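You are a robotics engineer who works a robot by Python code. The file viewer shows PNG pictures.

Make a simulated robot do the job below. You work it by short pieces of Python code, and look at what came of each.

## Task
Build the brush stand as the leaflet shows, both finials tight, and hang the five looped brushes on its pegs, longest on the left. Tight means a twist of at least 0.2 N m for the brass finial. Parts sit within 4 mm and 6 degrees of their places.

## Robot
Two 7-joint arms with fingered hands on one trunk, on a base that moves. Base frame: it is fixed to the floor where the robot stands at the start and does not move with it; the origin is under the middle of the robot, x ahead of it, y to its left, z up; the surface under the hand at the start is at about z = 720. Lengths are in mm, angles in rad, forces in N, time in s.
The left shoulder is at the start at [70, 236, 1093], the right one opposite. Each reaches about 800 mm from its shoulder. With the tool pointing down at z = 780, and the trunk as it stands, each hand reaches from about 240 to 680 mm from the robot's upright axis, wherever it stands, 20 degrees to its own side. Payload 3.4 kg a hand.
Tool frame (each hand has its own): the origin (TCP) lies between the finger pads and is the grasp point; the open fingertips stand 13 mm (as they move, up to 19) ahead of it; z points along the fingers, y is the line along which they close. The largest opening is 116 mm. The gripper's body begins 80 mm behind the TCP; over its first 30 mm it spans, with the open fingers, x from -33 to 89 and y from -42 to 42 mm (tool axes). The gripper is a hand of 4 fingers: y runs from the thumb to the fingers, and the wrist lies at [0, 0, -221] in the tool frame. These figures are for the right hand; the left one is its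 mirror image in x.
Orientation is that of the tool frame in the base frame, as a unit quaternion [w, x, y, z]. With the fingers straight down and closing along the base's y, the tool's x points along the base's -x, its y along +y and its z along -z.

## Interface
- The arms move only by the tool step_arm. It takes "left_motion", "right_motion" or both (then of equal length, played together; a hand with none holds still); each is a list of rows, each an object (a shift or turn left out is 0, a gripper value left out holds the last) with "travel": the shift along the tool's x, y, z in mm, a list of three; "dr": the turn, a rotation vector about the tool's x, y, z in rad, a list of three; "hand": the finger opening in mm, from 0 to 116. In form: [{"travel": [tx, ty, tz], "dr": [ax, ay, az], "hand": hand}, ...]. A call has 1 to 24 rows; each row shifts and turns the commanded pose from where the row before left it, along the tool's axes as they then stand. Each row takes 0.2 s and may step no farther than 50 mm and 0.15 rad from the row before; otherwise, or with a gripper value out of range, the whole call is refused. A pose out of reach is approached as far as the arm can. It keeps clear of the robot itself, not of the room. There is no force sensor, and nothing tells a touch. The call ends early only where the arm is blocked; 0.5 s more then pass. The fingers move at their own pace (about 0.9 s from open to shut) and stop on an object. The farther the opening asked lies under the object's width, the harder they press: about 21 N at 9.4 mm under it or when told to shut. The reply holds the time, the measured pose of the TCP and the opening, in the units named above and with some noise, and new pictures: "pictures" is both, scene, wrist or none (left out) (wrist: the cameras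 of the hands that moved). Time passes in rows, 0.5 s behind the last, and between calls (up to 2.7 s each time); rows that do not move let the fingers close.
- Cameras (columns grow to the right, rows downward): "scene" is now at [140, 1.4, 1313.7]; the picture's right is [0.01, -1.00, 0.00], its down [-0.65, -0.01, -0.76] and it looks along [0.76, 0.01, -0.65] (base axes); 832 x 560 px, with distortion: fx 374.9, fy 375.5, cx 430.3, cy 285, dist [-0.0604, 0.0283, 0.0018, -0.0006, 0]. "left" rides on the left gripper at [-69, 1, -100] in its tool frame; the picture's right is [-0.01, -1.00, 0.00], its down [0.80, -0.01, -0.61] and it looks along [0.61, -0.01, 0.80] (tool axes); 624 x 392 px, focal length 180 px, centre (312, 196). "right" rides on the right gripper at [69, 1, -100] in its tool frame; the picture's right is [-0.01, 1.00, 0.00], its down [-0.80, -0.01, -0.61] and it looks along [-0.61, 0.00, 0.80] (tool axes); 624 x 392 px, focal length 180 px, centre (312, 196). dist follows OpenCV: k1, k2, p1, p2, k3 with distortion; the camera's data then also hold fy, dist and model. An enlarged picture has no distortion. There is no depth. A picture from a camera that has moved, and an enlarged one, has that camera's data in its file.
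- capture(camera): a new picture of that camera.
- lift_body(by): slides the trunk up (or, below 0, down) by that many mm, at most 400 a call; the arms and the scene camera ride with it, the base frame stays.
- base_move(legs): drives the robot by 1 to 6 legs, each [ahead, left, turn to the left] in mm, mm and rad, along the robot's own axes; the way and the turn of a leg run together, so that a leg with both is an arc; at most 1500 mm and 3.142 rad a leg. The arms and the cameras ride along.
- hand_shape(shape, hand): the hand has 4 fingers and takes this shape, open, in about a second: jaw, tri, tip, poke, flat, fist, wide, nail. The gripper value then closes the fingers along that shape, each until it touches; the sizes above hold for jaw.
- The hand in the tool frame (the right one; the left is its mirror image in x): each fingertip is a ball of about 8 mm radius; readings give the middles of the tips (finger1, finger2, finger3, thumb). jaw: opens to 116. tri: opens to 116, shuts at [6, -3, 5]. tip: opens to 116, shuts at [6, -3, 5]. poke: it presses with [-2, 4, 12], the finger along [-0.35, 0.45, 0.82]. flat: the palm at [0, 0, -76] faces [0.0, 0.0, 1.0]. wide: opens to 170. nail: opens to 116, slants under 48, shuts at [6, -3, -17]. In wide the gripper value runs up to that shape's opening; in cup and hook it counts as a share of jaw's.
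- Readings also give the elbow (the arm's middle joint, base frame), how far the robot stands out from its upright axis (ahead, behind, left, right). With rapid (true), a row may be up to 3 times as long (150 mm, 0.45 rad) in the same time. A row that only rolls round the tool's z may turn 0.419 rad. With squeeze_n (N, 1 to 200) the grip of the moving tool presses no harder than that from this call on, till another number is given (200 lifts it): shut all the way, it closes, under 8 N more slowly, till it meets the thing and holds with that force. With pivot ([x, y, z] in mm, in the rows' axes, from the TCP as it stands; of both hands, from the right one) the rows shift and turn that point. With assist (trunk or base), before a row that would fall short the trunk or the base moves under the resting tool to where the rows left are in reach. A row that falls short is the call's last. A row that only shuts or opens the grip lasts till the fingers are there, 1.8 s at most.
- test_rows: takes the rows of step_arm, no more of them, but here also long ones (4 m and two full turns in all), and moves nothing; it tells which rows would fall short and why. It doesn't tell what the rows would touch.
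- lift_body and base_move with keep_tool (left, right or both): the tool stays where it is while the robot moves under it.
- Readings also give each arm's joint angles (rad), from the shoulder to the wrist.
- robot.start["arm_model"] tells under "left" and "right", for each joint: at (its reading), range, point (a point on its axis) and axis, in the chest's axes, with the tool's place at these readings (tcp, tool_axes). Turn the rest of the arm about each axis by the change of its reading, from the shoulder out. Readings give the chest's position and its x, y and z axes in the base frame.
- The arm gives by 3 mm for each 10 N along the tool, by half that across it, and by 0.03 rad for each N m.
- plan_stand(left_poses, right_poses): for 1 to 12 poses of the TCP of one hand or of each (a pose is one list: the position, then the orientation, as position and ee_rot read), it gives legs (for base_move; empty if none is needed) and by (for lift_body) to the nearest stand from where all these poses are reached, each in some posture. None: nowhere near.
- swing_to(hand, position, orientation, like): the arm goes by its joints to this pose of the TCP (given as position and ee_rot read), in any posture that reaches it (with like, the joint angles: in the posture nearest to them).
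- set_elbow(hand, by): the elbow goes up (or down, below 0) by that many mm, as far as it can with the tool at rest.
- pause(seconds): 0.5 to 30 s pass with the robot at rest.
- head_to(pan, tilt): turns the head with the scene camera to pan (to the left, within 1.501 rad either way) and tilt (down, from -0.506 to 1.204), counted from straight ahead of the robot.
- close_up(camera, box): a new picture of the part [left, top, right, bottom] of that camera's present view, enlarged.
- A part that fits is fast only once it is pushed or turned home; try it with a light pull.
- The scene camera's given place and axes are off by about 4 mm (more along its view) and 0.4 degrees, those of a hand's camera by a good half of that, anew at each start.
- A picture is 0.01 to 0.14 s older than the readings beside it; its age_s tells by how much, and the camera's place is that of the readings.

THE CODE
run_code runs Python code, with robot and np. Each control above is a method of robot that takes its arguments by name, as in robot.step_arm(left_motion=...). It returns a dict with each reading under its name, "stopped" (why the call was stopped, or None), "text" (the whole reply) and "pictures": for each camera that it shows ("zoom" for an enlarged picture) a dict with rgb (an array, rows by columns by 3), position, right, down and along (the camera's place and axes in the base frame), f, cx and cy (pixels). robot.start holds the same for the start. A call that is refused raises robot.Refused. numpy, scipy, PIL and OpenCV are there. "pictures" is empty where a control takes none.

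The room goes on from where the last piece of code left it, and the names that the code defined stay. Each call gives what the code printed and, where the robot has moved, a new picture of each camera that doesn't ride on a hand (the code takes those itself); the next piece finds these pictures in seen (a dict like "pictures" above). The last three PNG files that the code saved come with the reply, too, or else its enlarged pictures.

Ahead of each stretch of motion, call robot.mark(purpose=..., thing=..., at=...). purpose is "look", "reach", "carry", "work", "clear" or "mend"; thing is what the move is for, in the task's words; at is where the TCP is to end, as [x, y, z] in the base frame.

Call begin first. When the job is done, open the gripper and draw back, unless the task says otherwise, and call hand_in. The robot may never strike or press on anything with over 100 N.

Request:
begin()

```text
The code runs in /workdir/runs/start0.
time: 0.0
left_position: [503.7, 264.6, 948.0]
left_ee_rot: [-0.001, 0.0, 1.0, 0.0]
left_finger_gap: 116.0
left_shape: jaw
left_fingertips: [[-19.2, 65.8, 4.3], [18.8, 66.2, 5.0], [18.7, -65.8, 5.3], [-19.2, -66.2, 4.5]]
left_joint angles: [1.253, 0.812, -0.895, 1.627, 1.356, -2.012, 2.264]
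left_elbow: [271.3, 417.5, 1049.5]
right_position: [511.9, -226.6, 999.8]
right_ee_rot: [0.0, 0.0, 1.0, -0.001]
right_finger_gap: 116.0
right_shape: jaw
right_fingertips: [[19.2, 66.2, 5.2], [-19.1, 65.4, 4.5], [-19.1, -66.0, 4.8], [18.6, -66.4, 5.3]]
right_joint angles: [1.515, 0.726, -1.089, 1.527, 1.501, -2.012, -0.796]
right_elbow: [291.5, -397.7, 1095.1]
trunk travel left (down, up): [-600.0, 340.0]
robot x, y, heading: [2.1, 0.9, -0.006]
stands out: [600.0, 263.0, 496.0, 474.0]
chest position: [3.1, 0.7, 1093.1]
chest axes: [[1.0, 0.0, -0.0032], [0.0, 1.0, -0.0001], [0.0032, 0.0001, 1.0]]
head pan, tilt: [0.014, 0.7]
at 0 s; pictures: scene
```

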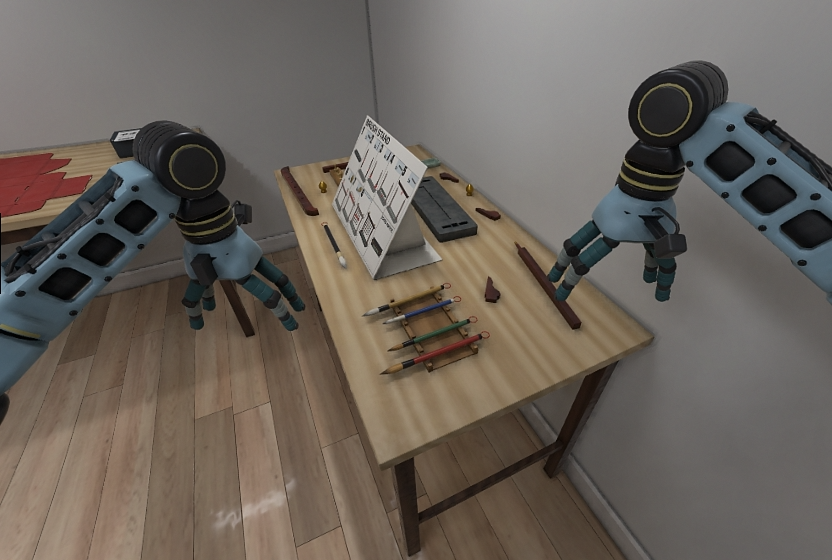

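```python
import numpy as np
from PIL import Image
print(robot.start.keys())
print(robot.start['arm_model'])
for k,v in robot.start['pictures'].items(): print(k,{a:b for a,b in v.items() if a!='rgb'})
r=robot.close_up(camera='scene',box=[300,110,460,290])
print(r['text'])
Image.fromarray(r['pictures']['zoom']['rgb']).save('a.png')
r=robot.close_up(camera='scene',box=[260,130,520,290])
Image.fromarray(r['pictures']['zoom']['rgb']).save('b.png')
r=robot.close_up(camera='scene',box=[340,220,600,390])
Image.fromarray(r['pictures']['zoom']['rgb']).save('c.png')
```

```text
dict_keys(['stopped', 'text', 'time', 'left_position', 'left_ee_rot', 'left_finger_gap', 'left_shape', 'left_fingertips', 'left_joint angles', 'left_elbow', 'right_position', 'right_ee_rot', 'right_finger_gap', 'right_shape', 'right_fingertips', 'right_joint angles', 'right_elbow', 'trunk travel left (down, up)', 'robot x, y, heading', 'stands out', 'chest position', 'chest axes', 'head pan, tilt', 'pictures', 'arm_model'])
{'left': {'at': [1.2535, 0.81158, -0.89623, 1.62682, 1.35612, -2.01167, 2.26317], 'range': [[-1.15192, 2.96706], [-0.40143, 2.56563], [-2.56563, 2.56563], [0.03491, 2.51327], [-2.86234, 2.86234], [-2.00713, 2.00713], [-3.00197, 3.00197]], 'point': [[66.5, 169.1, 0.3], [66.5, 236.0, 0.3], [120.3, 295.5, -17.1], [266.6, 418.9, -45.8], [353.9, 382.7, -9.4], [497.1, 263.6, 79.3], [497.4, 263.6, 24.3]], 'axis': [[0.0, -1.0, -0.0001], [0.309, -0.0001, 0.9511], [-0.6547, -0.7254, 0.2126], [0.1896, -0.4298, -0.8828], [-0.6939, 0.5775, -0.4302], [-0.6384, -0.7697, -0.0036], [-0.0052, -0.0003, 1.0]], 'slides': [False, False, False, False, False, False, False], 'tcp': [498.3, 263.6, -142.1], 'tool_axes': [[-1.0, 0.0, -0.0052], [0.0, 1.0, 0.0003], [0.0052, 0.0003, -1.0]]}, 'right': {'at': [1.51512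, 0.72553, -1.08874, 1.52786, 1.50133, -2.01184, -0.79517], 'range': [[-1.15192, 2.96706], [-0.40143, 2.56563], [-2.56563, 2.56563], [0.03491, 2.51327], [-2.86234, 2.86234], [-2.00713, 2.00713], [-3.00197, 3.00197]], 'point': [[66.5, -169.3, 0.3], [66.5, -236.2, 0.3], [127.9, -290.7, -3.0], [288.4, -398.7, 1.9], [371.5, -357.0, 42.0], [504.2, -226.2, 130.8], [504.5, -226.2, 75.8]], 'axis': [[0.0, -1.0, -0.0001], [-0.0525, 0.0001, -0.9986], [0.7471, -0.6635, -0.0394], [-0.2606, -0.347, 0.9009], [0.643, 0.6337, 0.4301], [0.7003, -0.7138, 0.0048], [0.0058, -0.001, -1.0]], 'slides': [False, False, False, False, False, False, False], 'tcp': [505.5, -226.4, -90.7], 'tool_axes': [[-1.0, -0.0003, -0.0058], [-0.0003, 1.0, -0.001], [0.0058, -0.001, -1.0]]}}
scene {'position': array([ 140. ,    1.4, 1313.7]), 'right': array([ 1.370e-02, -9.999e-01,  1.000e-04]), 'down': array([-0.6466, -0.0089, -0.7628]), 'along': array([ 0.7627,  0.0104, -0.6467]), 'f': 374.9, 'cx': 430.3, 'cy': 285.0, 'fy': 375.5, 'dist': array([-0.0604,  0.0283,  0.0018, -0.0006,  0.    ]), 'model': 'radial', 'age_s': 0.037}
right {'position': array([ 443.1, -224.3, 1098.3]), 'right': array([ 7.2e-03,  1.0e+00, -4.0e-04]), 'down': array([ 0.7948, -0.0054,  0.6068]), 'along': array([ 0.6068, -0.0047, -0.7949]), 'f': 179.5, 'cx': 312.0, 'cy': 196.0, 'age_s': 0.042}
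left {'position': array([ 574.7,  264.6, 1048. ]), 'right': array([ 0.0109, -1.    ,  0.001 ]), 'down': array([-0.7942, -0.008 ,  0.6076]), 'along': array([-0.6075, -0.0074, -0.7943]), 'f': 179.5, 'cx': 312.0, 'cy': 196.0, 'age_s': 0.017}
3.07 times; it has an f, cx and cy of its own
at 0 s; pictures: a.png, b.png, c.png
```

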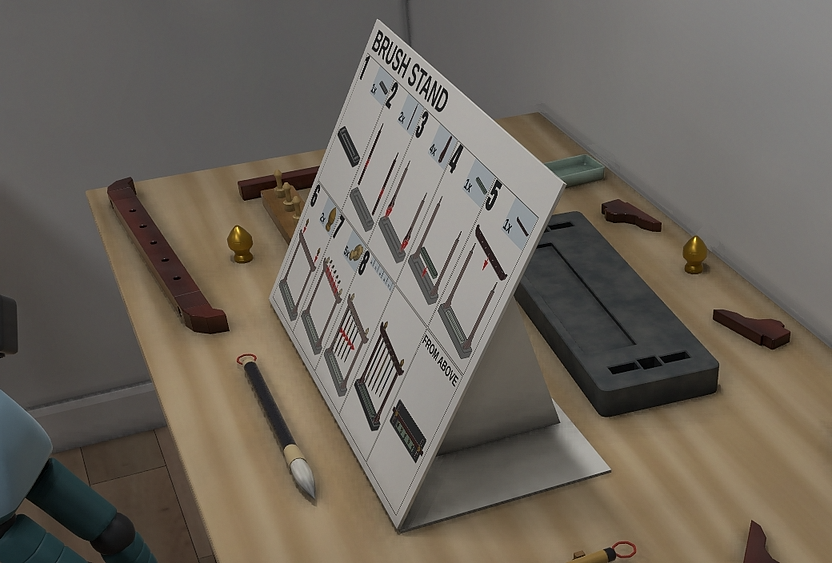

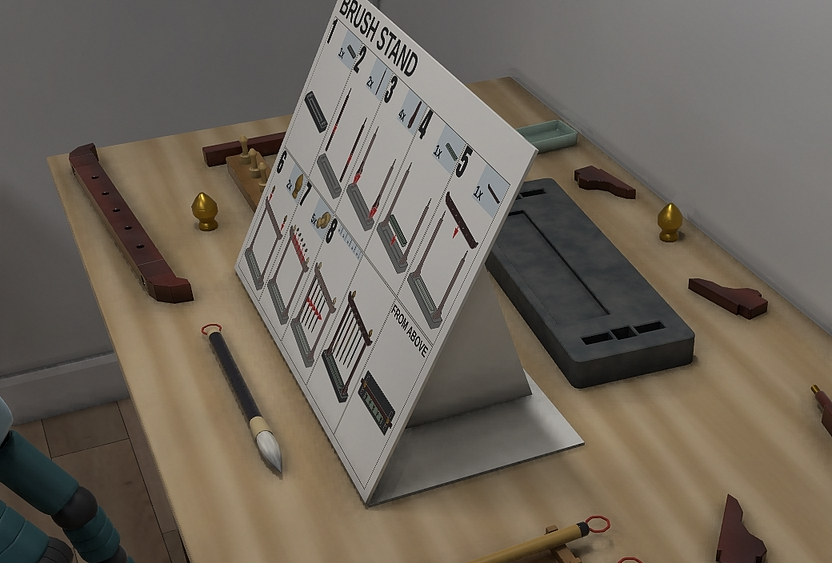

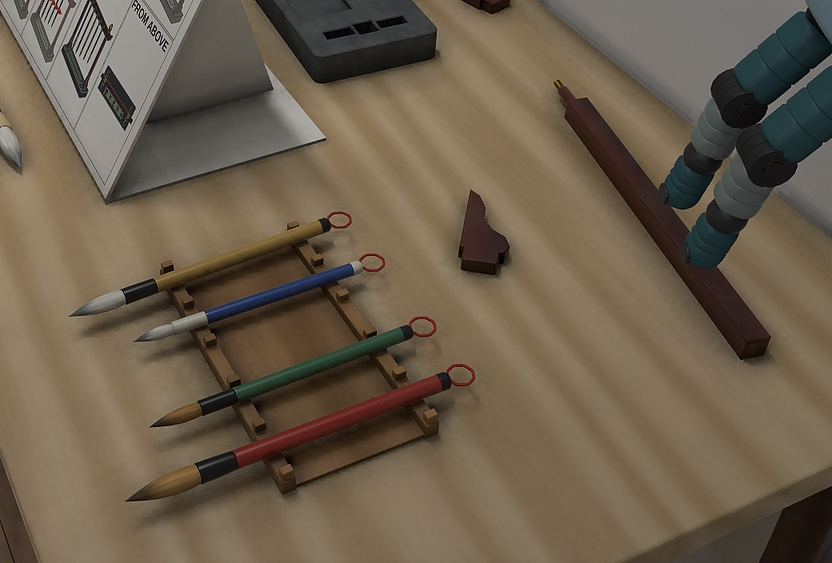

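```python
import cv2
from scipy.spatial.transform import Rotation as Rot
np.set_printoptions(precision=1,suppress=True,linewidth=160)
def ray(p,u,v):
    f=p['f'];fy=p.get('fy',f)
    if 'dist' in p and p['dist'] is not None:
        K=np.array([[f,0,p['cx']],[0,fy,p['cy']],[0,0,1]])
        x,y=cv2.undistortPointsIter(np.array([[[u,v]]],float),K,np.array(p['dist'],float),None,None,(3,100,1e-9))[0,0]
    else:
        x=(u-p['cx'])/f;y=(v-p['cy'])/fy
    d=np.array(p['along'])+x*np.array(p['right'])+y*np.array(p['down'])
    return np.array(p['position'],float),d/np.linalg.norm(d)
def onz(p,u,v,z=720):
    o,d=ray(p,u,v);return o+d*(z-o[2])/d[2]
def proj(p,X):
    X=np.atleast_2d(np.array(X,float))-np.array(p['position'])
    z=X@np.array(p['along']);x=X@np.array(p['right'])/z;y=X@np.array(p['down'])/z
    if 'dist' in p and p['dist'] is not None:
        k1,k2,p1,p2,k3=p['dist'];r2=x*x+y*y;g=1+k1*r2+k2*r2*r2+k3*r2**3
        x,y=x*g+2*p1*x*y+p2*(r2+2*x*x),y*g+p1*(r2+2*y*y)+2*p2*x*y
    return np.stack([p['cx']+p['f']*x,p['cy']+p.get('fy',p['f'])*y],1)
def tri(*obs):
    A=np.zeros((3,3));b=np.zeros(3)
    R=[ray(*o) for o in obs]
    for o,d in R:
        M=np.eye(3)-np.outer(d,d);A+=M;b+=M@o
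    X=np.linalg.solve(A,b)
    return X,[float(np.linalg.norm(np.cross(X-o,d))) for o,d in R]
S0=robot.start['pictures']['scene']
for n,(u,v) in dict(nearL=(382,465),nearR=(654,338),farL=(276,169),farR=(421,146),leafA=(374,281),leafB=(334,207),leafback=(442,261),baseA=(441,241),baseB=(477,233),brush=(342,262),post=(578,328),posttip=(516,244),rail0=(285,170),rail1=(315,214)).items():
    print(n,onz(S0,u,v))
for c in ['left','right']:
    Image.fromarray(robot.start['pictures'][c]['rgb']).resize((1248,784)).save(c+'.png')
# top view
def topview(p,x0,x1,y0,y1,z=720,s=1.0):
    xs=np.arange(x1,x0,-1/s);ys=np.arange(y1,y0,-1/s)
    Y,X=np.meshgrid(ys,xs)
    uv=proj(p,np.stack([X.ravel(),Y.ravel(),np.full(X.size,z)],1)).reshape(*X.shape,2).astype(np.float32)
    return cv2.remap(p['rgb'],uv[...,0],uv[...,1],cv2.INTER_CUBIC)
Image.fromarray(topview(S0,200,2000,-700,1000,s=0.6)).save('top.png')
```

```text
nearL [401.5  81.  720. ]
nearR [ 672.8 -469.6  720. ]
farL [1540.1  629.7  720. ]
farR [1789.    64.9  720. ]
leafA [853.7 150.9 720. ]
leafB [1230.4  331.5  720. ]
leafback [938.8 -18.7 720. ]
baseA [1034.   -16.9  720. ]
baseB [1077.9 -123.   720. ]
brush [931.2 246.1 720. ]
post [ 700.5 -312.6  720. ]
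posttip [1022.6 -228.8  720. ]
rail0 [1529.8  590.2  720. ]
rail1 [1184.6  382.8  720. ]
at 0 s; pictures: left.png, right.png, top.png
```

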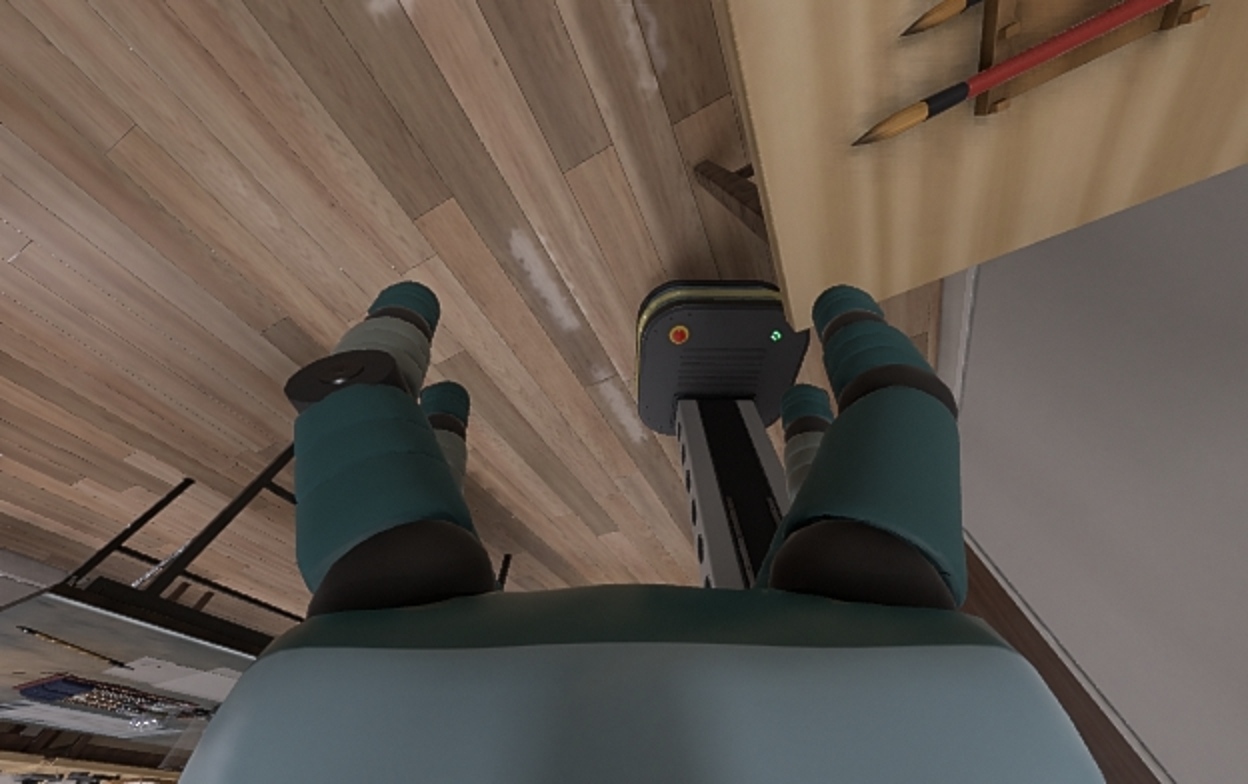

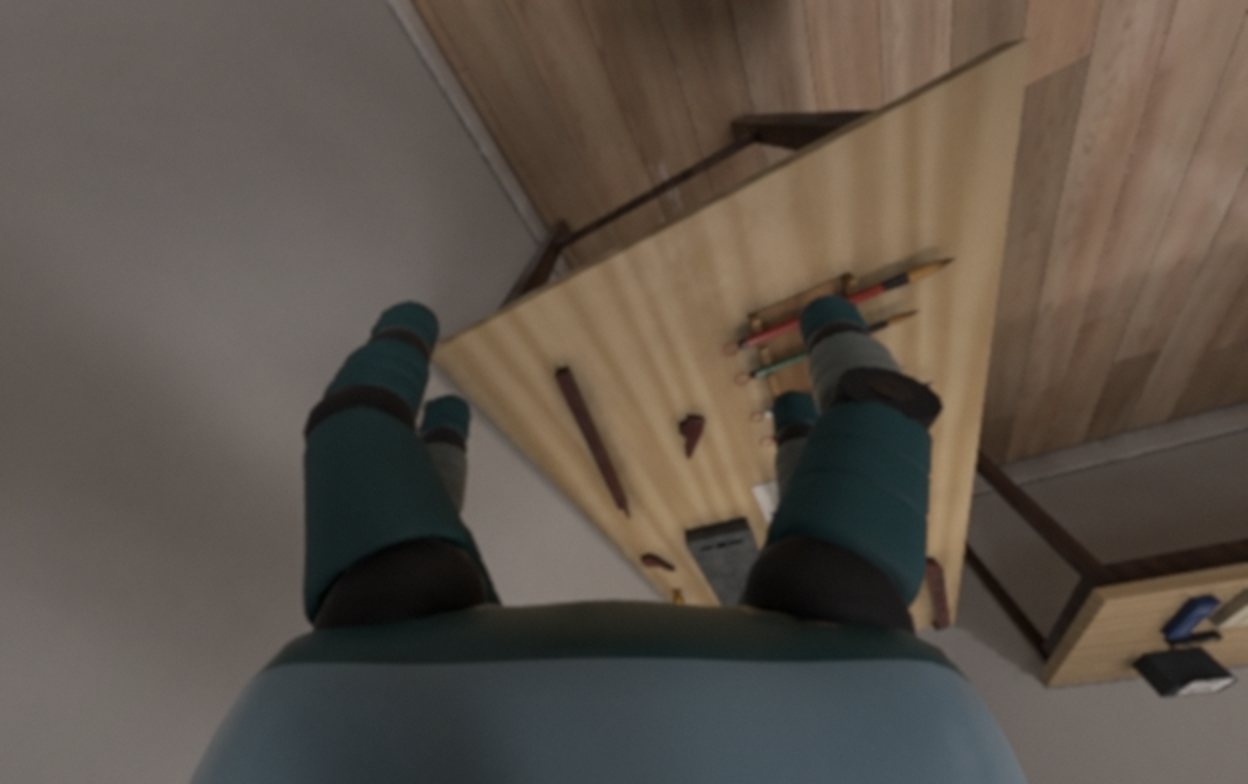

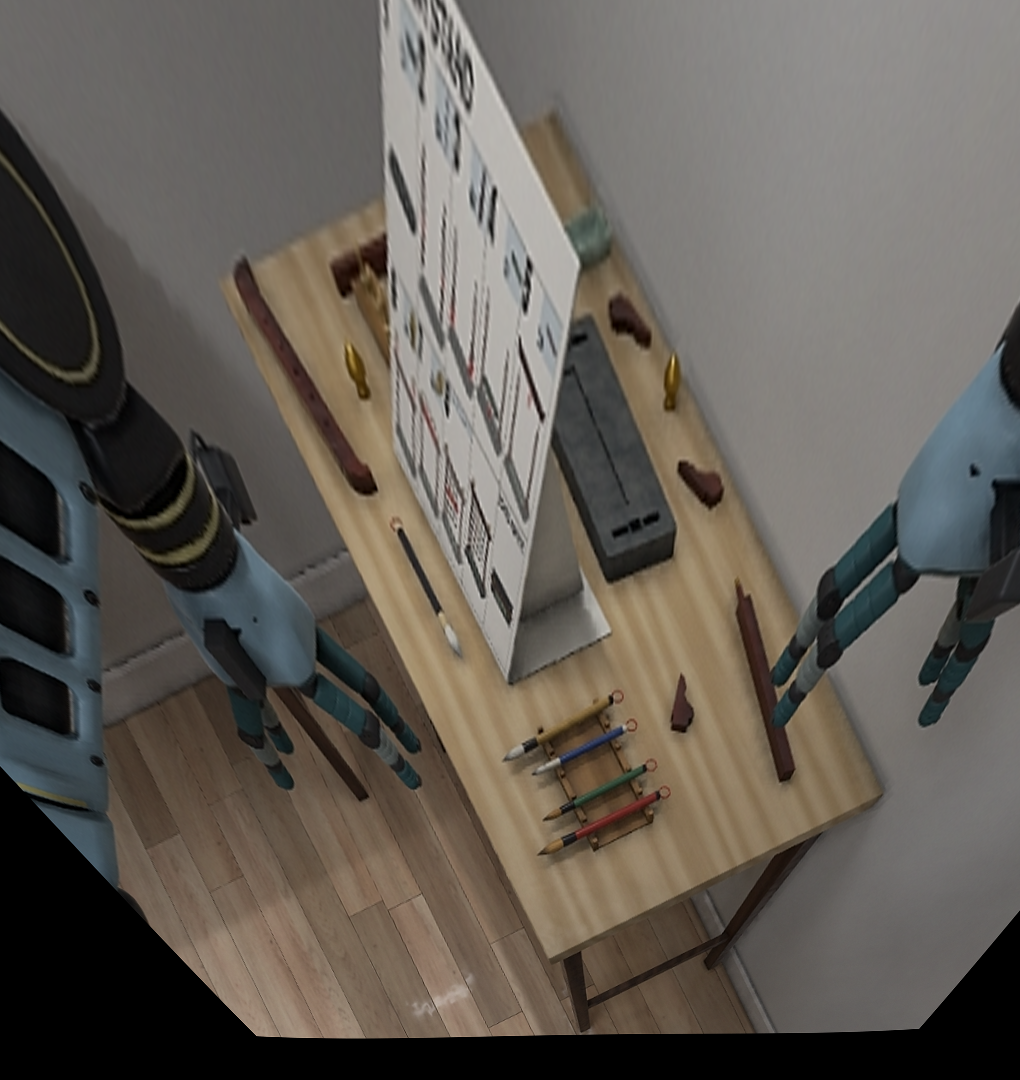

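```python
robot.mark(purpose='look',thing='floor in front of the table',at=[504,265,948])
r=robot.head_to(pan=0.95,tilt=0.7)
S1=r['pictures']['scene']
print(r['text'])
```

```text
time: 1.6
left_position: [503.9, 264.7, 948.4]
left_ee_rot: [-0.001, 0.0, 1.0, 0.0]
left_finger_gap: 116.0
left_shape: jaw
left_fingertips: [[-19.2, 65.8, 4.3], [18.8, 66.2, 5.0], [18.7, -65.8, 5.3], [-19.2, -66.2, 4.5]]
left_joint angles: [1.255, 0.81, -0.895, 1.625, 1.356, -2.012, 2.262]
left_elbow: [271.3, 417.5, 1049.5]
right_position: [511.9, -226.2, 999.8]
right_ee_rot: [-0.001, 0.0, 1.0, -0.001]
right_finger_gap: 116.0
right_shape: jaw
right_fingertips: [[19.2, 66.2, 5.2], [-19.1, 65.4, 4.5], [-19.1, -66.0, 4.8], [18.6, -66.4, 5.3]]
right_joint angles: [1.515, 0.724, -1.089, 1.527, 1.501, -2.012, -0.794]
right_elbow: [293.7, -399.0, 1092.9]
trunk travel left (down, up): [-600.0, 340.0]
robot x, y, heading: [2.1, 0.9, -0.006]
stands out: [600.0, 263.0, 496.0, 474.0]
chest position: [3.1, 0.8, 1093.1]
chest axes: [[1.0, 0.0, -0.0032], [0.0, 1.0, -0.0002], [0.0032, 0.0002, 1.0]]
head pan, tilt: [0.948, 0.7]
at 2 s; pictures: scene
```

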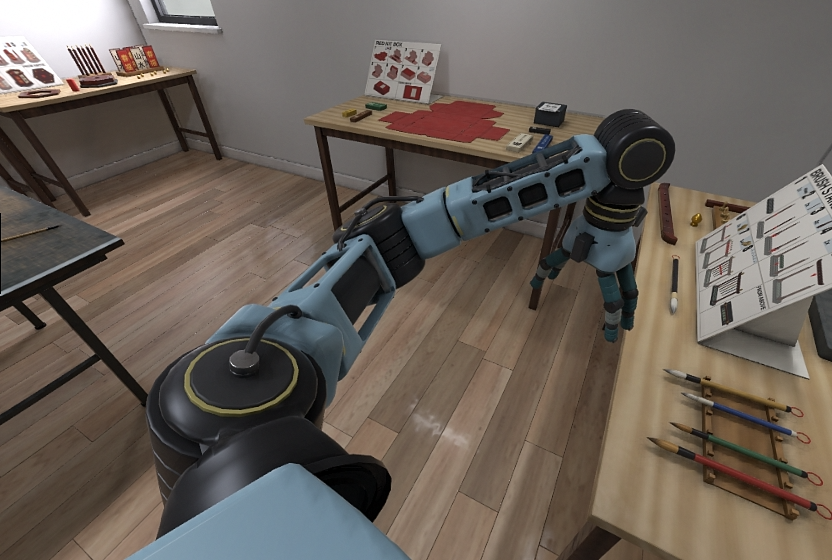

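```python
th=np.arctan2(548.7,1138.6)-np.pi/2
O=np.array([401.5,81,0.])
RT=Rot.from_euler('z',th).as_matrix()
def toT(X): return (np.array(X,float)-O)@RT
def toB(X): return np.array(X,float)@RT.T+O
print(th)
for n,(u,v,z) in dict(t2leg1=(533,309,0),t2leg2=(339,241,0),t2c=(305,116,720),desk=(122,240,720),deskleg=(143,404,0),nearL=(591,513,720),farL=(655,184,720),leafA=(696,343,720),leafB=(696,244,720)).items():
    X=onz(S1,u,v,z);print(n,X,toT(X))
print('robot',toT([0,0,0]))
# leaflet's top: assume same Y as bottom corners
for (u,v),Y in [((427,166),438),((366,116),856)]:
    o,d=ray(S0,u,v);o=toT(o);d=d@RT
    print(o+d*(Y-o[1])/d[1])
# rectified leaflet
r=robot.close_up(camera='scene',box=[680,150,832,360])
Image.fromarray(r['pictures']['zoom']['rgb']).save('a.png')
```

```text
-1.1217271109500875
t2leg1 [1319.5  877.2    0. ] [-318.8 1172.6    0. ]
t2leg2 [ 789.5 2023.5    0. ] [-1581.4  1192.8     0. ]
t2c [ 791.4 2206.3  720. ] [-1745.3  1273.8   720. ]
desk [-108.5 1347.2  720. ] [-1362.1    90.3   720. ]
deskleg [-364.8 1411.5    0. ] [-1531.3  -112.7     0. ]
nearL [404.1  91.2 720. ] [ -8.1   6.8 720. ]
farL [1528.8  625.2  720. ] [  -0.9 1251.7  720. ]
leafA [858.4 158.9 720. ] [128.2 445.4 720. ]
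leafB [1244.5  341.1  720. ] [131.6 872.3 720. ]
robot [-101.3 -396.9    0. ]
[279.8 438.  990.3]
[273.  856.  988.7]
at 2 s; pictures: a.png
```

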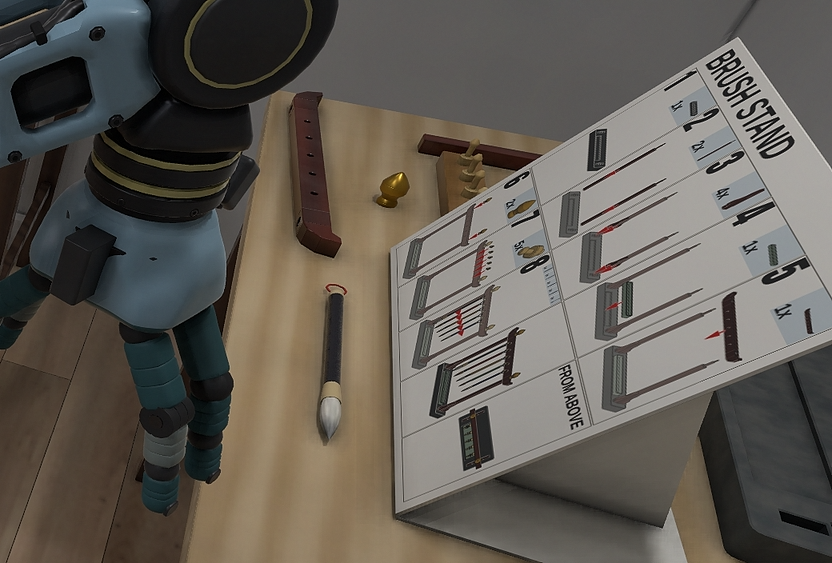

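```python
L0=robot.start['pictures']['left']
for z in (150,250,300):
    print(z,[onz(L0,u/2,v/2,z) for u,v in [(640,320),(700,290),(678,400),(755,400),(660,433)]])
def pose2T(r):
    x,y,h=r['robot x, y, heading'];p=toT([x,y,0]);return np.array([p[0],p[1],h-th])
def leg(a,b):
    d=np.array(b[:2])-np.array(a[:2]);t=b[2]-a[2]
    ang=-(a[2]+t/2);c,s=np.cos(ang),np.sin(ang)
    k=1 if abs(t)<1e-6 else (t/2)/np.sin(t/2)
    return [float(k*(c*d[0]-s*d[1])),float(k*(s*d[0]+c*d[1])),float(t)]
a=pose2T(r if 'robot x, y, heading' in r else robot.start)
w=[-400,-80,0.75]
print(a,leg(a,w))
robot.mark(purpose='reach',thing='front of the table',at=[800,560,1200])
r=robot.lift_body(by=260)
r=robot.base_move(legs=[leg(a,w)])
print(r['text']);print(pose2T(r),pose2T(r)[2])
S2=r['pictures']['scene']
```

```text
150 [array([135.8, 215.2, 150. ]), array([222.1,  63.2, 150. ]), array([-142.6,   82.8,  150. ]), array([-140.1, -164. ,  150. ]), array([-289. ,  130.1,  150. ])]
250 [array([184.7, 220.7, 250. ]), array([261.4,  85.6, 250. ]), array([-62.7, 103.1, 250. ]), array([ -60.5, -116.3,  250. ]), array([-192.8,  145. ,  250. ])]
300 [array([209.1, 223.5, 300. ]), array([281. ,  96.8, 300. ]), array([-22.8, 113.2, 300. ]), array([-20.7, -92.4, 300. ]), array([-144.7,  152.5,  300. ])]
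[-101.2 -394.6    1.1] [75.19744551171966, 429.7397109848865, -0.3657271109500875]
time: 8.8
left_position: [715.2, 469.2, 1208.5]
left_ee_rot: [-0.001, 0.181, 0.983, 0.0]
left_finger_gap: 116.0
left_shape: jaw
left_fingertips: [[-19.2, 65.8, 4.3], [18.8, 66.2, 5.0], [18.7, -65.8, 5.3], [-19.2, -66.2, 4.5]]
left_joint angles: [1.262, 0.813, -0.901, 1.627, 1.363, -2.014, 2.265]
left_elbow: [552.0, 699.9, 1307.5]
right_position: [548.8, 9.9, 1259.6]
right_ee_rot: [-0.002, 0.182, 0.983, 0.0]
right_finger_gap: 116.0
right_shape: jaw
right_fingertips: [[19.2, 66.2, 5.2], [-19.1, 65.4, 4.5], [-19.1, -66.0, 4.8], [18.6, -66.4, 5.3]]
right_joint angles: [1.524, 0.726, -1.094, 1.525, 1.508, -2.014, -0.794]
right_elbow: [279.8, -72.8, 1355.7]
trunk travel left (down, up): [-858.0, 82.0]
robot x, y, heading: [150.3, 400.8, -0.363]
stands out: [600.0, 263.0, 497.0, 473.0]
chest position: [155.5, 403.4, 1350.9]
chest axes: [[0.934, -0.3572, -0.0033], [0.3572, 0.934, -0.0009], [0.0034, -0.0003, 1.0]]
head pan, tilt: [0.949, 0.7]
[-397.1  -87.5    0.8] 0.7587271109500875
at 9 s; pictures: scene
```

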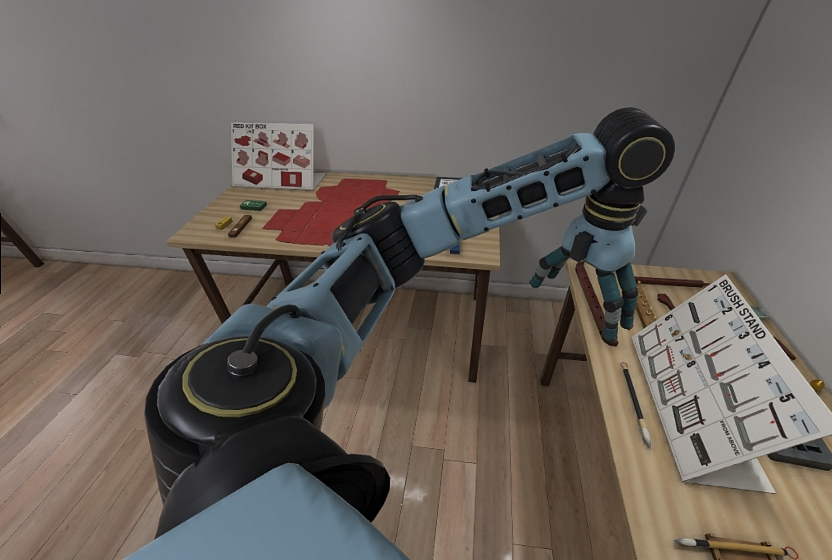

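```python
a=pose2T(r)
r=robot.base_move(legs=[leg(a,[-260,660,0])])
r=robot.head_to(pan=0,tilt=0.95)
print(r['text']);print(pose2T(r),pose2T(r)[2])
S3=r['pictures']['scene']
```

```text
time: 15.1
left_position: [1335.9, 258.8, 1208.6]
left_ee_rot: [-0.001, 0.534, 0.845, 0.0]
left_finger_gap: 116.0
left_shape: jaw
left_fingertips: [[-19.2, 65.8, 4.3], [18.8, 66.2, 5.0], [18.7, -65.8, 5.3], [-19.2, -66.2, 4.5]]
left_joint angles: [1.262, 0.813, -0.901, 1.627, 1.363, -2.014, 2.265]
left_elbow: [1376.9, 539.4, 1307.2]
right_position: [897.0, 41.6, 1260.0]
right_ee_rot: [-0.001, 0.534, 0.846, 0.0]
right_finger_gap: 116.0
right_shape: jaw
right_fingertips: [[19.2, 66.2, 5.2], [-19.1, 65.4, 4.5], [-19.1, -66.0, 4.8], [18.6, -66.4, 5.3]]
right_joint angles: [1.524, 0.726, -1.094, 1.525, 1.508, -2.014, -0.794]
right_elbow: [646.2, 163.1, 1353.0]
trunk travel left (down, up): [-858.0, 82.0]
robot x, y, heading: [882.0, 598.4, -1.125]
stands out: [600.0, 263.0, 496.0, 474.0]
chest position: [882.2, 595.7, 1350.3]
chest axes: [[0.4309, -0.9024, -0.0032], [0.9024, 0.4309, -0.0001], [0.0015, -0.0028, 1.0]]
head pan, tilt: [0.002, 0.948]
[-257.5  657.5   -0. ] -0.0032728890499125196
at 15 s; pictures: scene
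```

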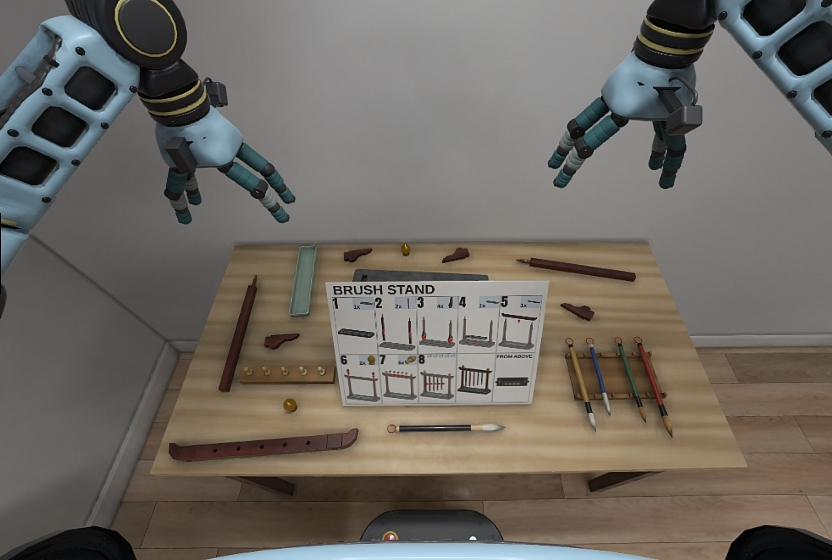

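```python
def zoom(box,name=None,cam='scene'):
    r=robot.close_up(camera=cam,box=[int(b) for b in box]);p=r['pictures']['zoom']
    if name: Image.fromarray(p['rgb']).save(name)
    return p
Z1=zoom([322,278,552,410],'a.png')
Z2=zoom([328,292,448,356],'b.png')
Z3=zoom([435,292,550,356],'c.png')
```

```text
at 15 s; pictures: a.png, b.png, c.png
```

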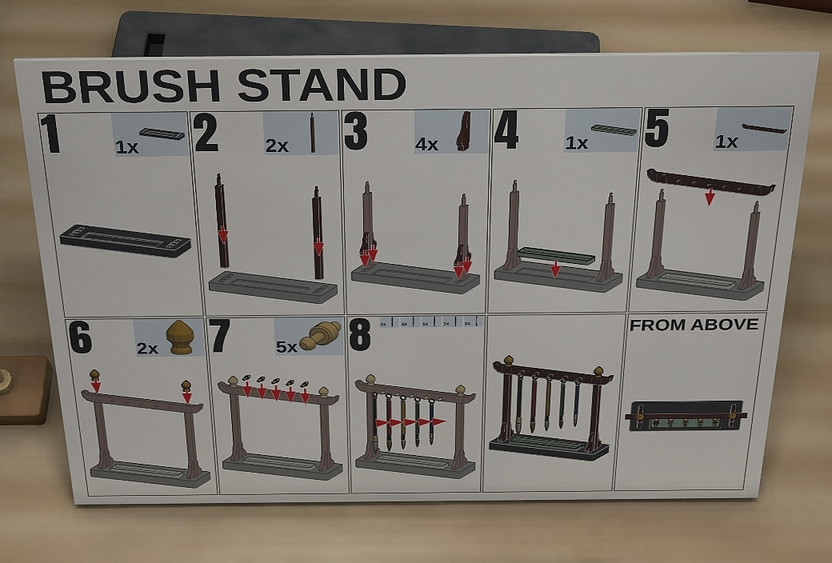

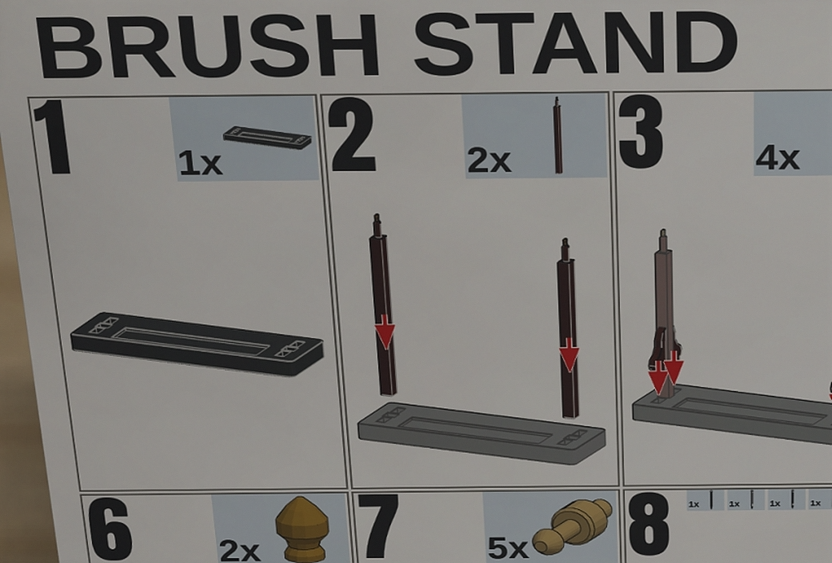

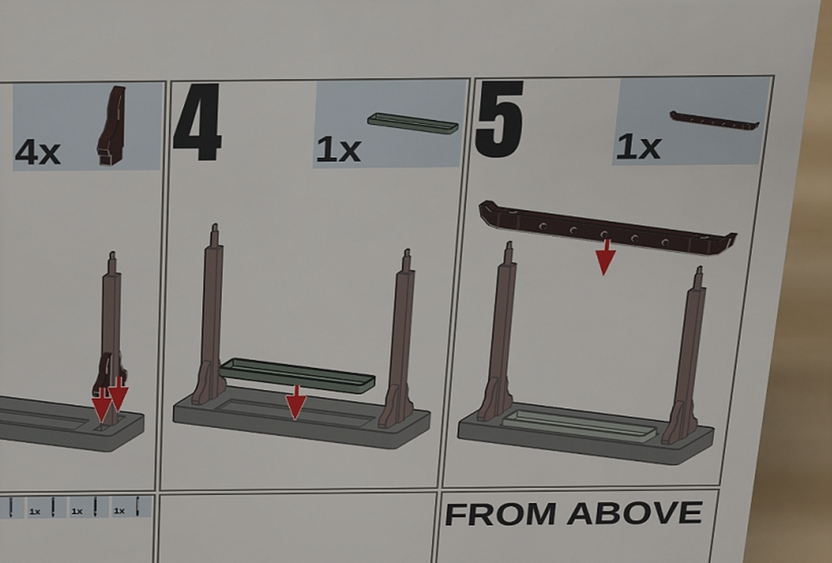

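```python
Z4=zoom([334,350,424,408],'a.png')
Z5=zoom([412,350,502,408],'b.png')
Z6=zoom([455,350,545,408],'c.png')
```

```text
at 15 s; pictures: a.png, b.png, c.png
```

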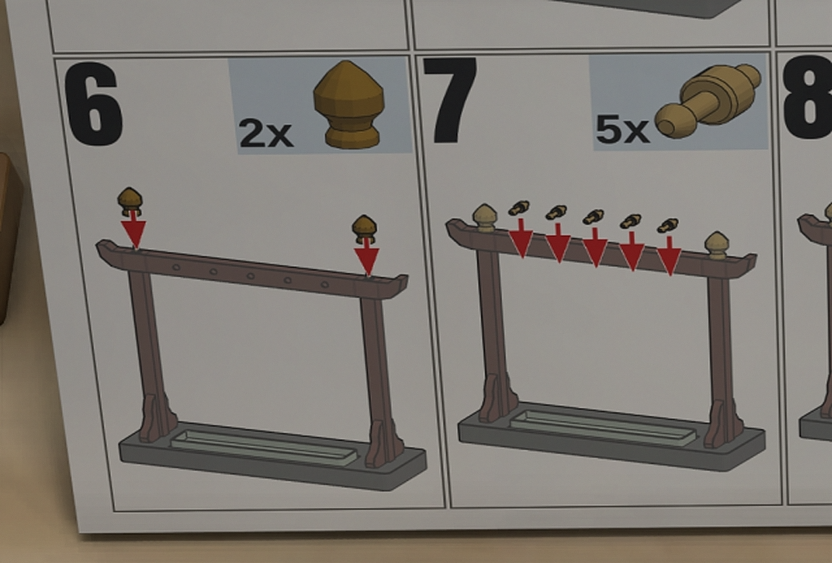

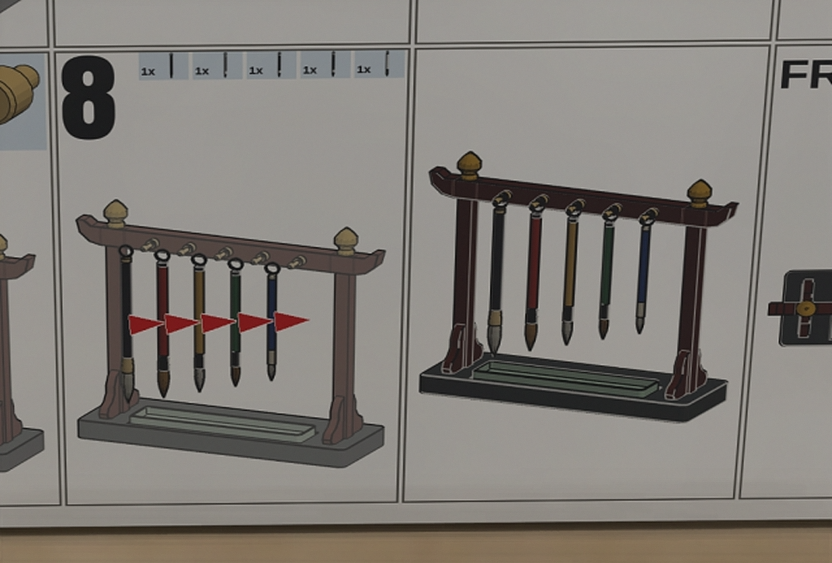

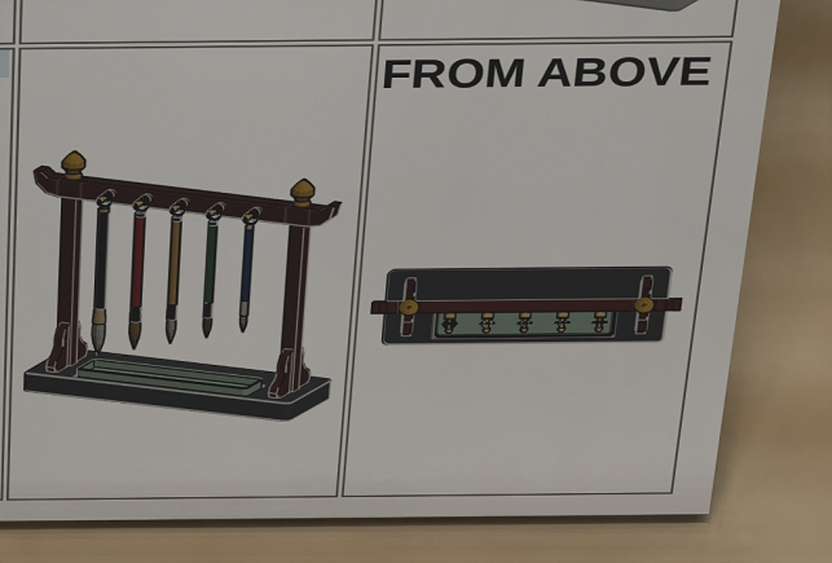

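```python
Za=zoom([160,350,370,480],'a.png')
Zb=zoom([210,235,420,365],'b.png')
Zc=zoom([500,240,700,445],'c.png')
```

```text
at 15 s; pictures: a.png, b.png, c.png
```

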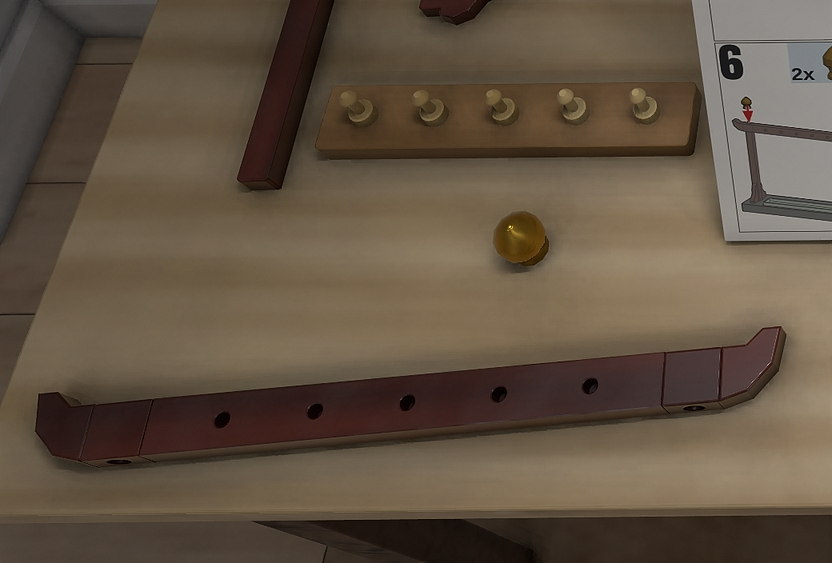

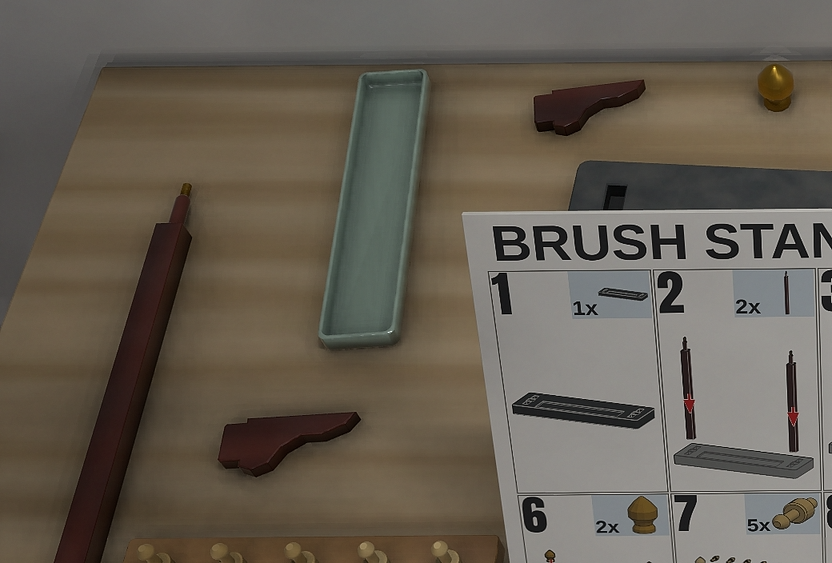

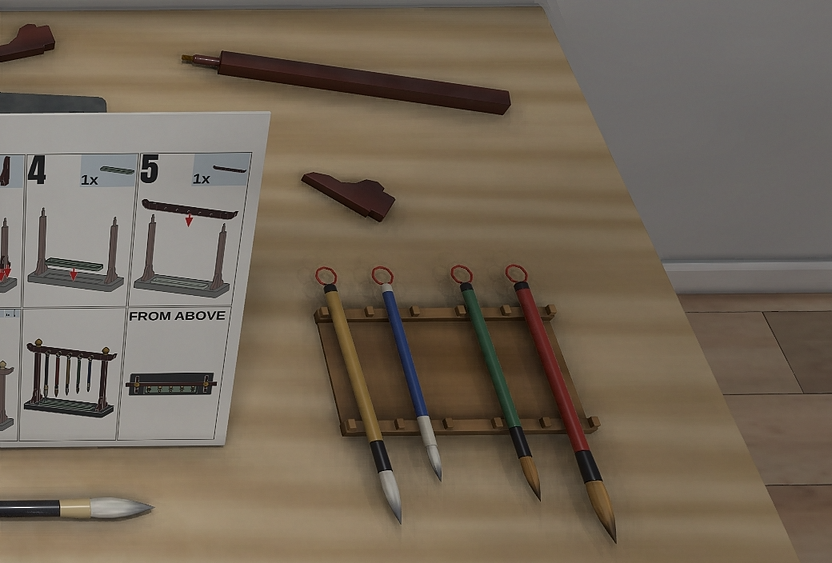

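```python
def cap(cam,name=None,s=2):
    p=robot.capture(camera=cam)['pictures'][cam]
    if name:
        im=Image.fromarray(p['rgb']);im.resize((int(im.width*s),int(im.height*s)),Image.LANCZOS).save(name)
    return p
cap('left','a.png');cap('right','b.png')
def topT(p,x0,x1,y0,y1,z=720,s=1.0,grid=50):
    xs=np.arange(x1,x0,-1/s);ys=np.arange(y1,y0,-1/s)
    Y,X=np.meshgrid(ys,xs)
    uv=proj(p,toB(np.stack([X.ravel(),Y.ravel(),np.full(X.size,z)],1))).reshape(*X.shape,2).astype(np.float32)
    im=cv2.remap(p['rgb'],uv[...,0],uv[...,1],cv2.INTER_CUBIC)
    if grid:
        for x in np.arange(np.ceil(x0/grid)*grid,x1,grid):
            v=int(round((x1-x)*s));cv2.line(im,(0,v),(12,v),(255,255,0),1);cv2.putText(im,str(int(x)),(14,v+4),0,0.4,(255,255,0),1)
            for y in np.arange(np.ceil(y0/grid)*grid,y1,grid):
                u=int(round((y1-y)*s));cv2.drawMarker(im,(u,v),(0,255,255),cv2.MARKER_CROSS,5,1)
        for y in np.arange(np.ceil(y0/grid)*grid,y1,grid):
            u=int(round((y1-y)*s));cv2.line(im,(u,0),(u,12),(255,255,0),1);cv2.putText(im,str(int(y)),(u-12,24),0,0.4,(255,255,0),1)
    return im
Image.fromarray(topT(S3,-30,680,-30,1300,s=1.1)).save('c.png')
```

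```text
at 15 s; pictures: a.png, b.png, c.png
```

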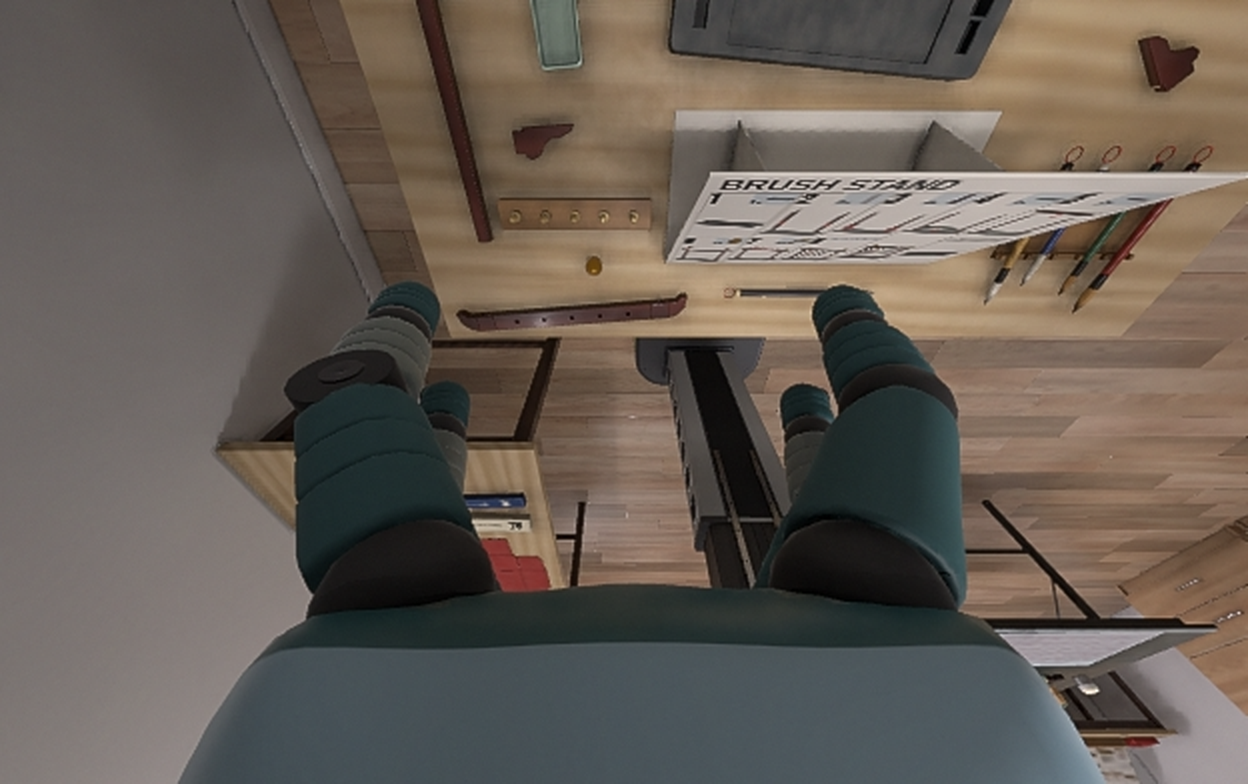

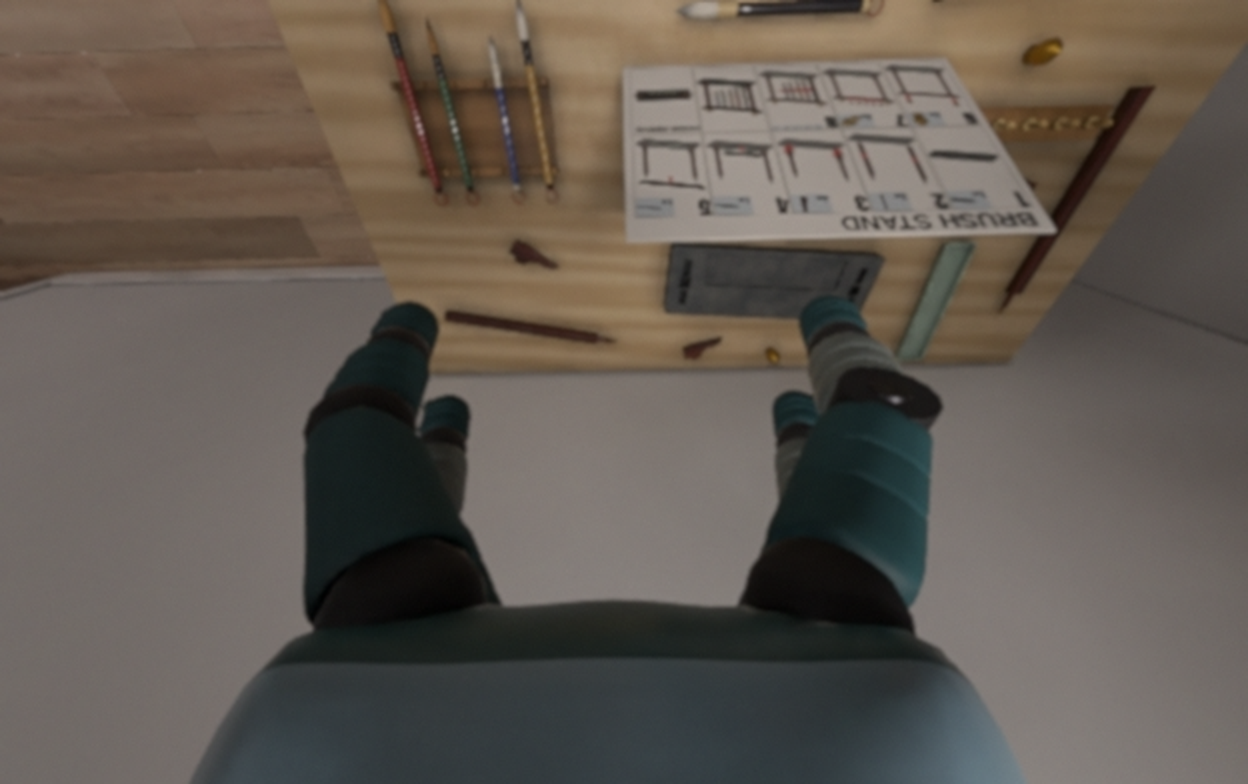

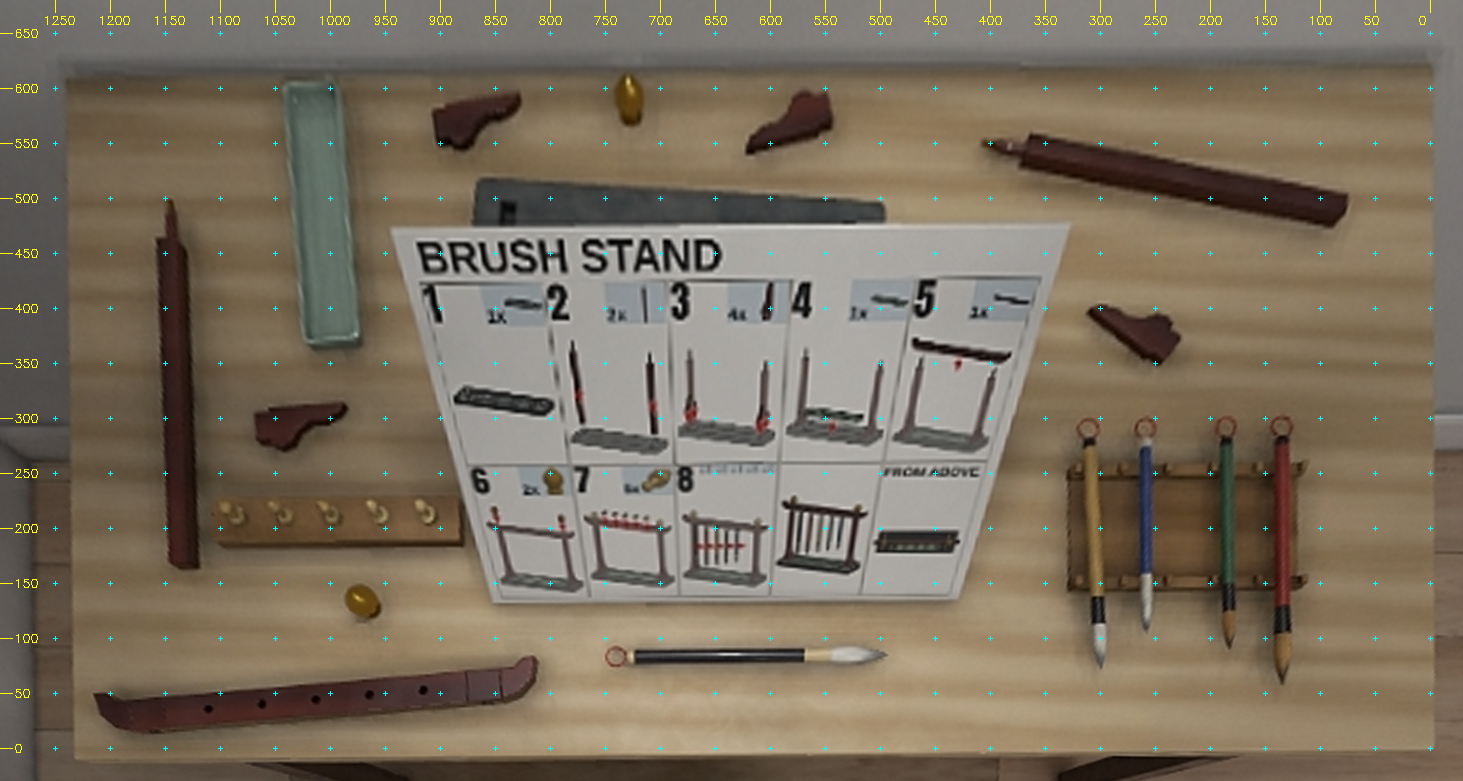

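```python
R1=zoom([325,110,447,170],'a.png','right')
R2=zoom([325,115,385,165],'b.png','right')
Lz=zoom([325,0,515,70],'c.png','left')
print({k:v for k,v in R1.items() if k!='rgb'},R1['rgb'].shape,R2['rgb'].shape,Lz['rgb'].shape)
```

```text
{'position': array([ 868.6,  104.3, 1359. ]), 'right': array([ 0.9,  0.4, -0. ]), 'down': array([ 0.3, -0.7,  0.6]), 'along': array([ 0.3, -0.5, -0.8]), 'f': 918.1, 'cx': -66.5, 'cy': 482.4, 'age_s': 0.026} (392, 624, 3) (392, 624, 3) (392, 624, 3)
at 15 s; pictures: a.png, b.png, c.png
```

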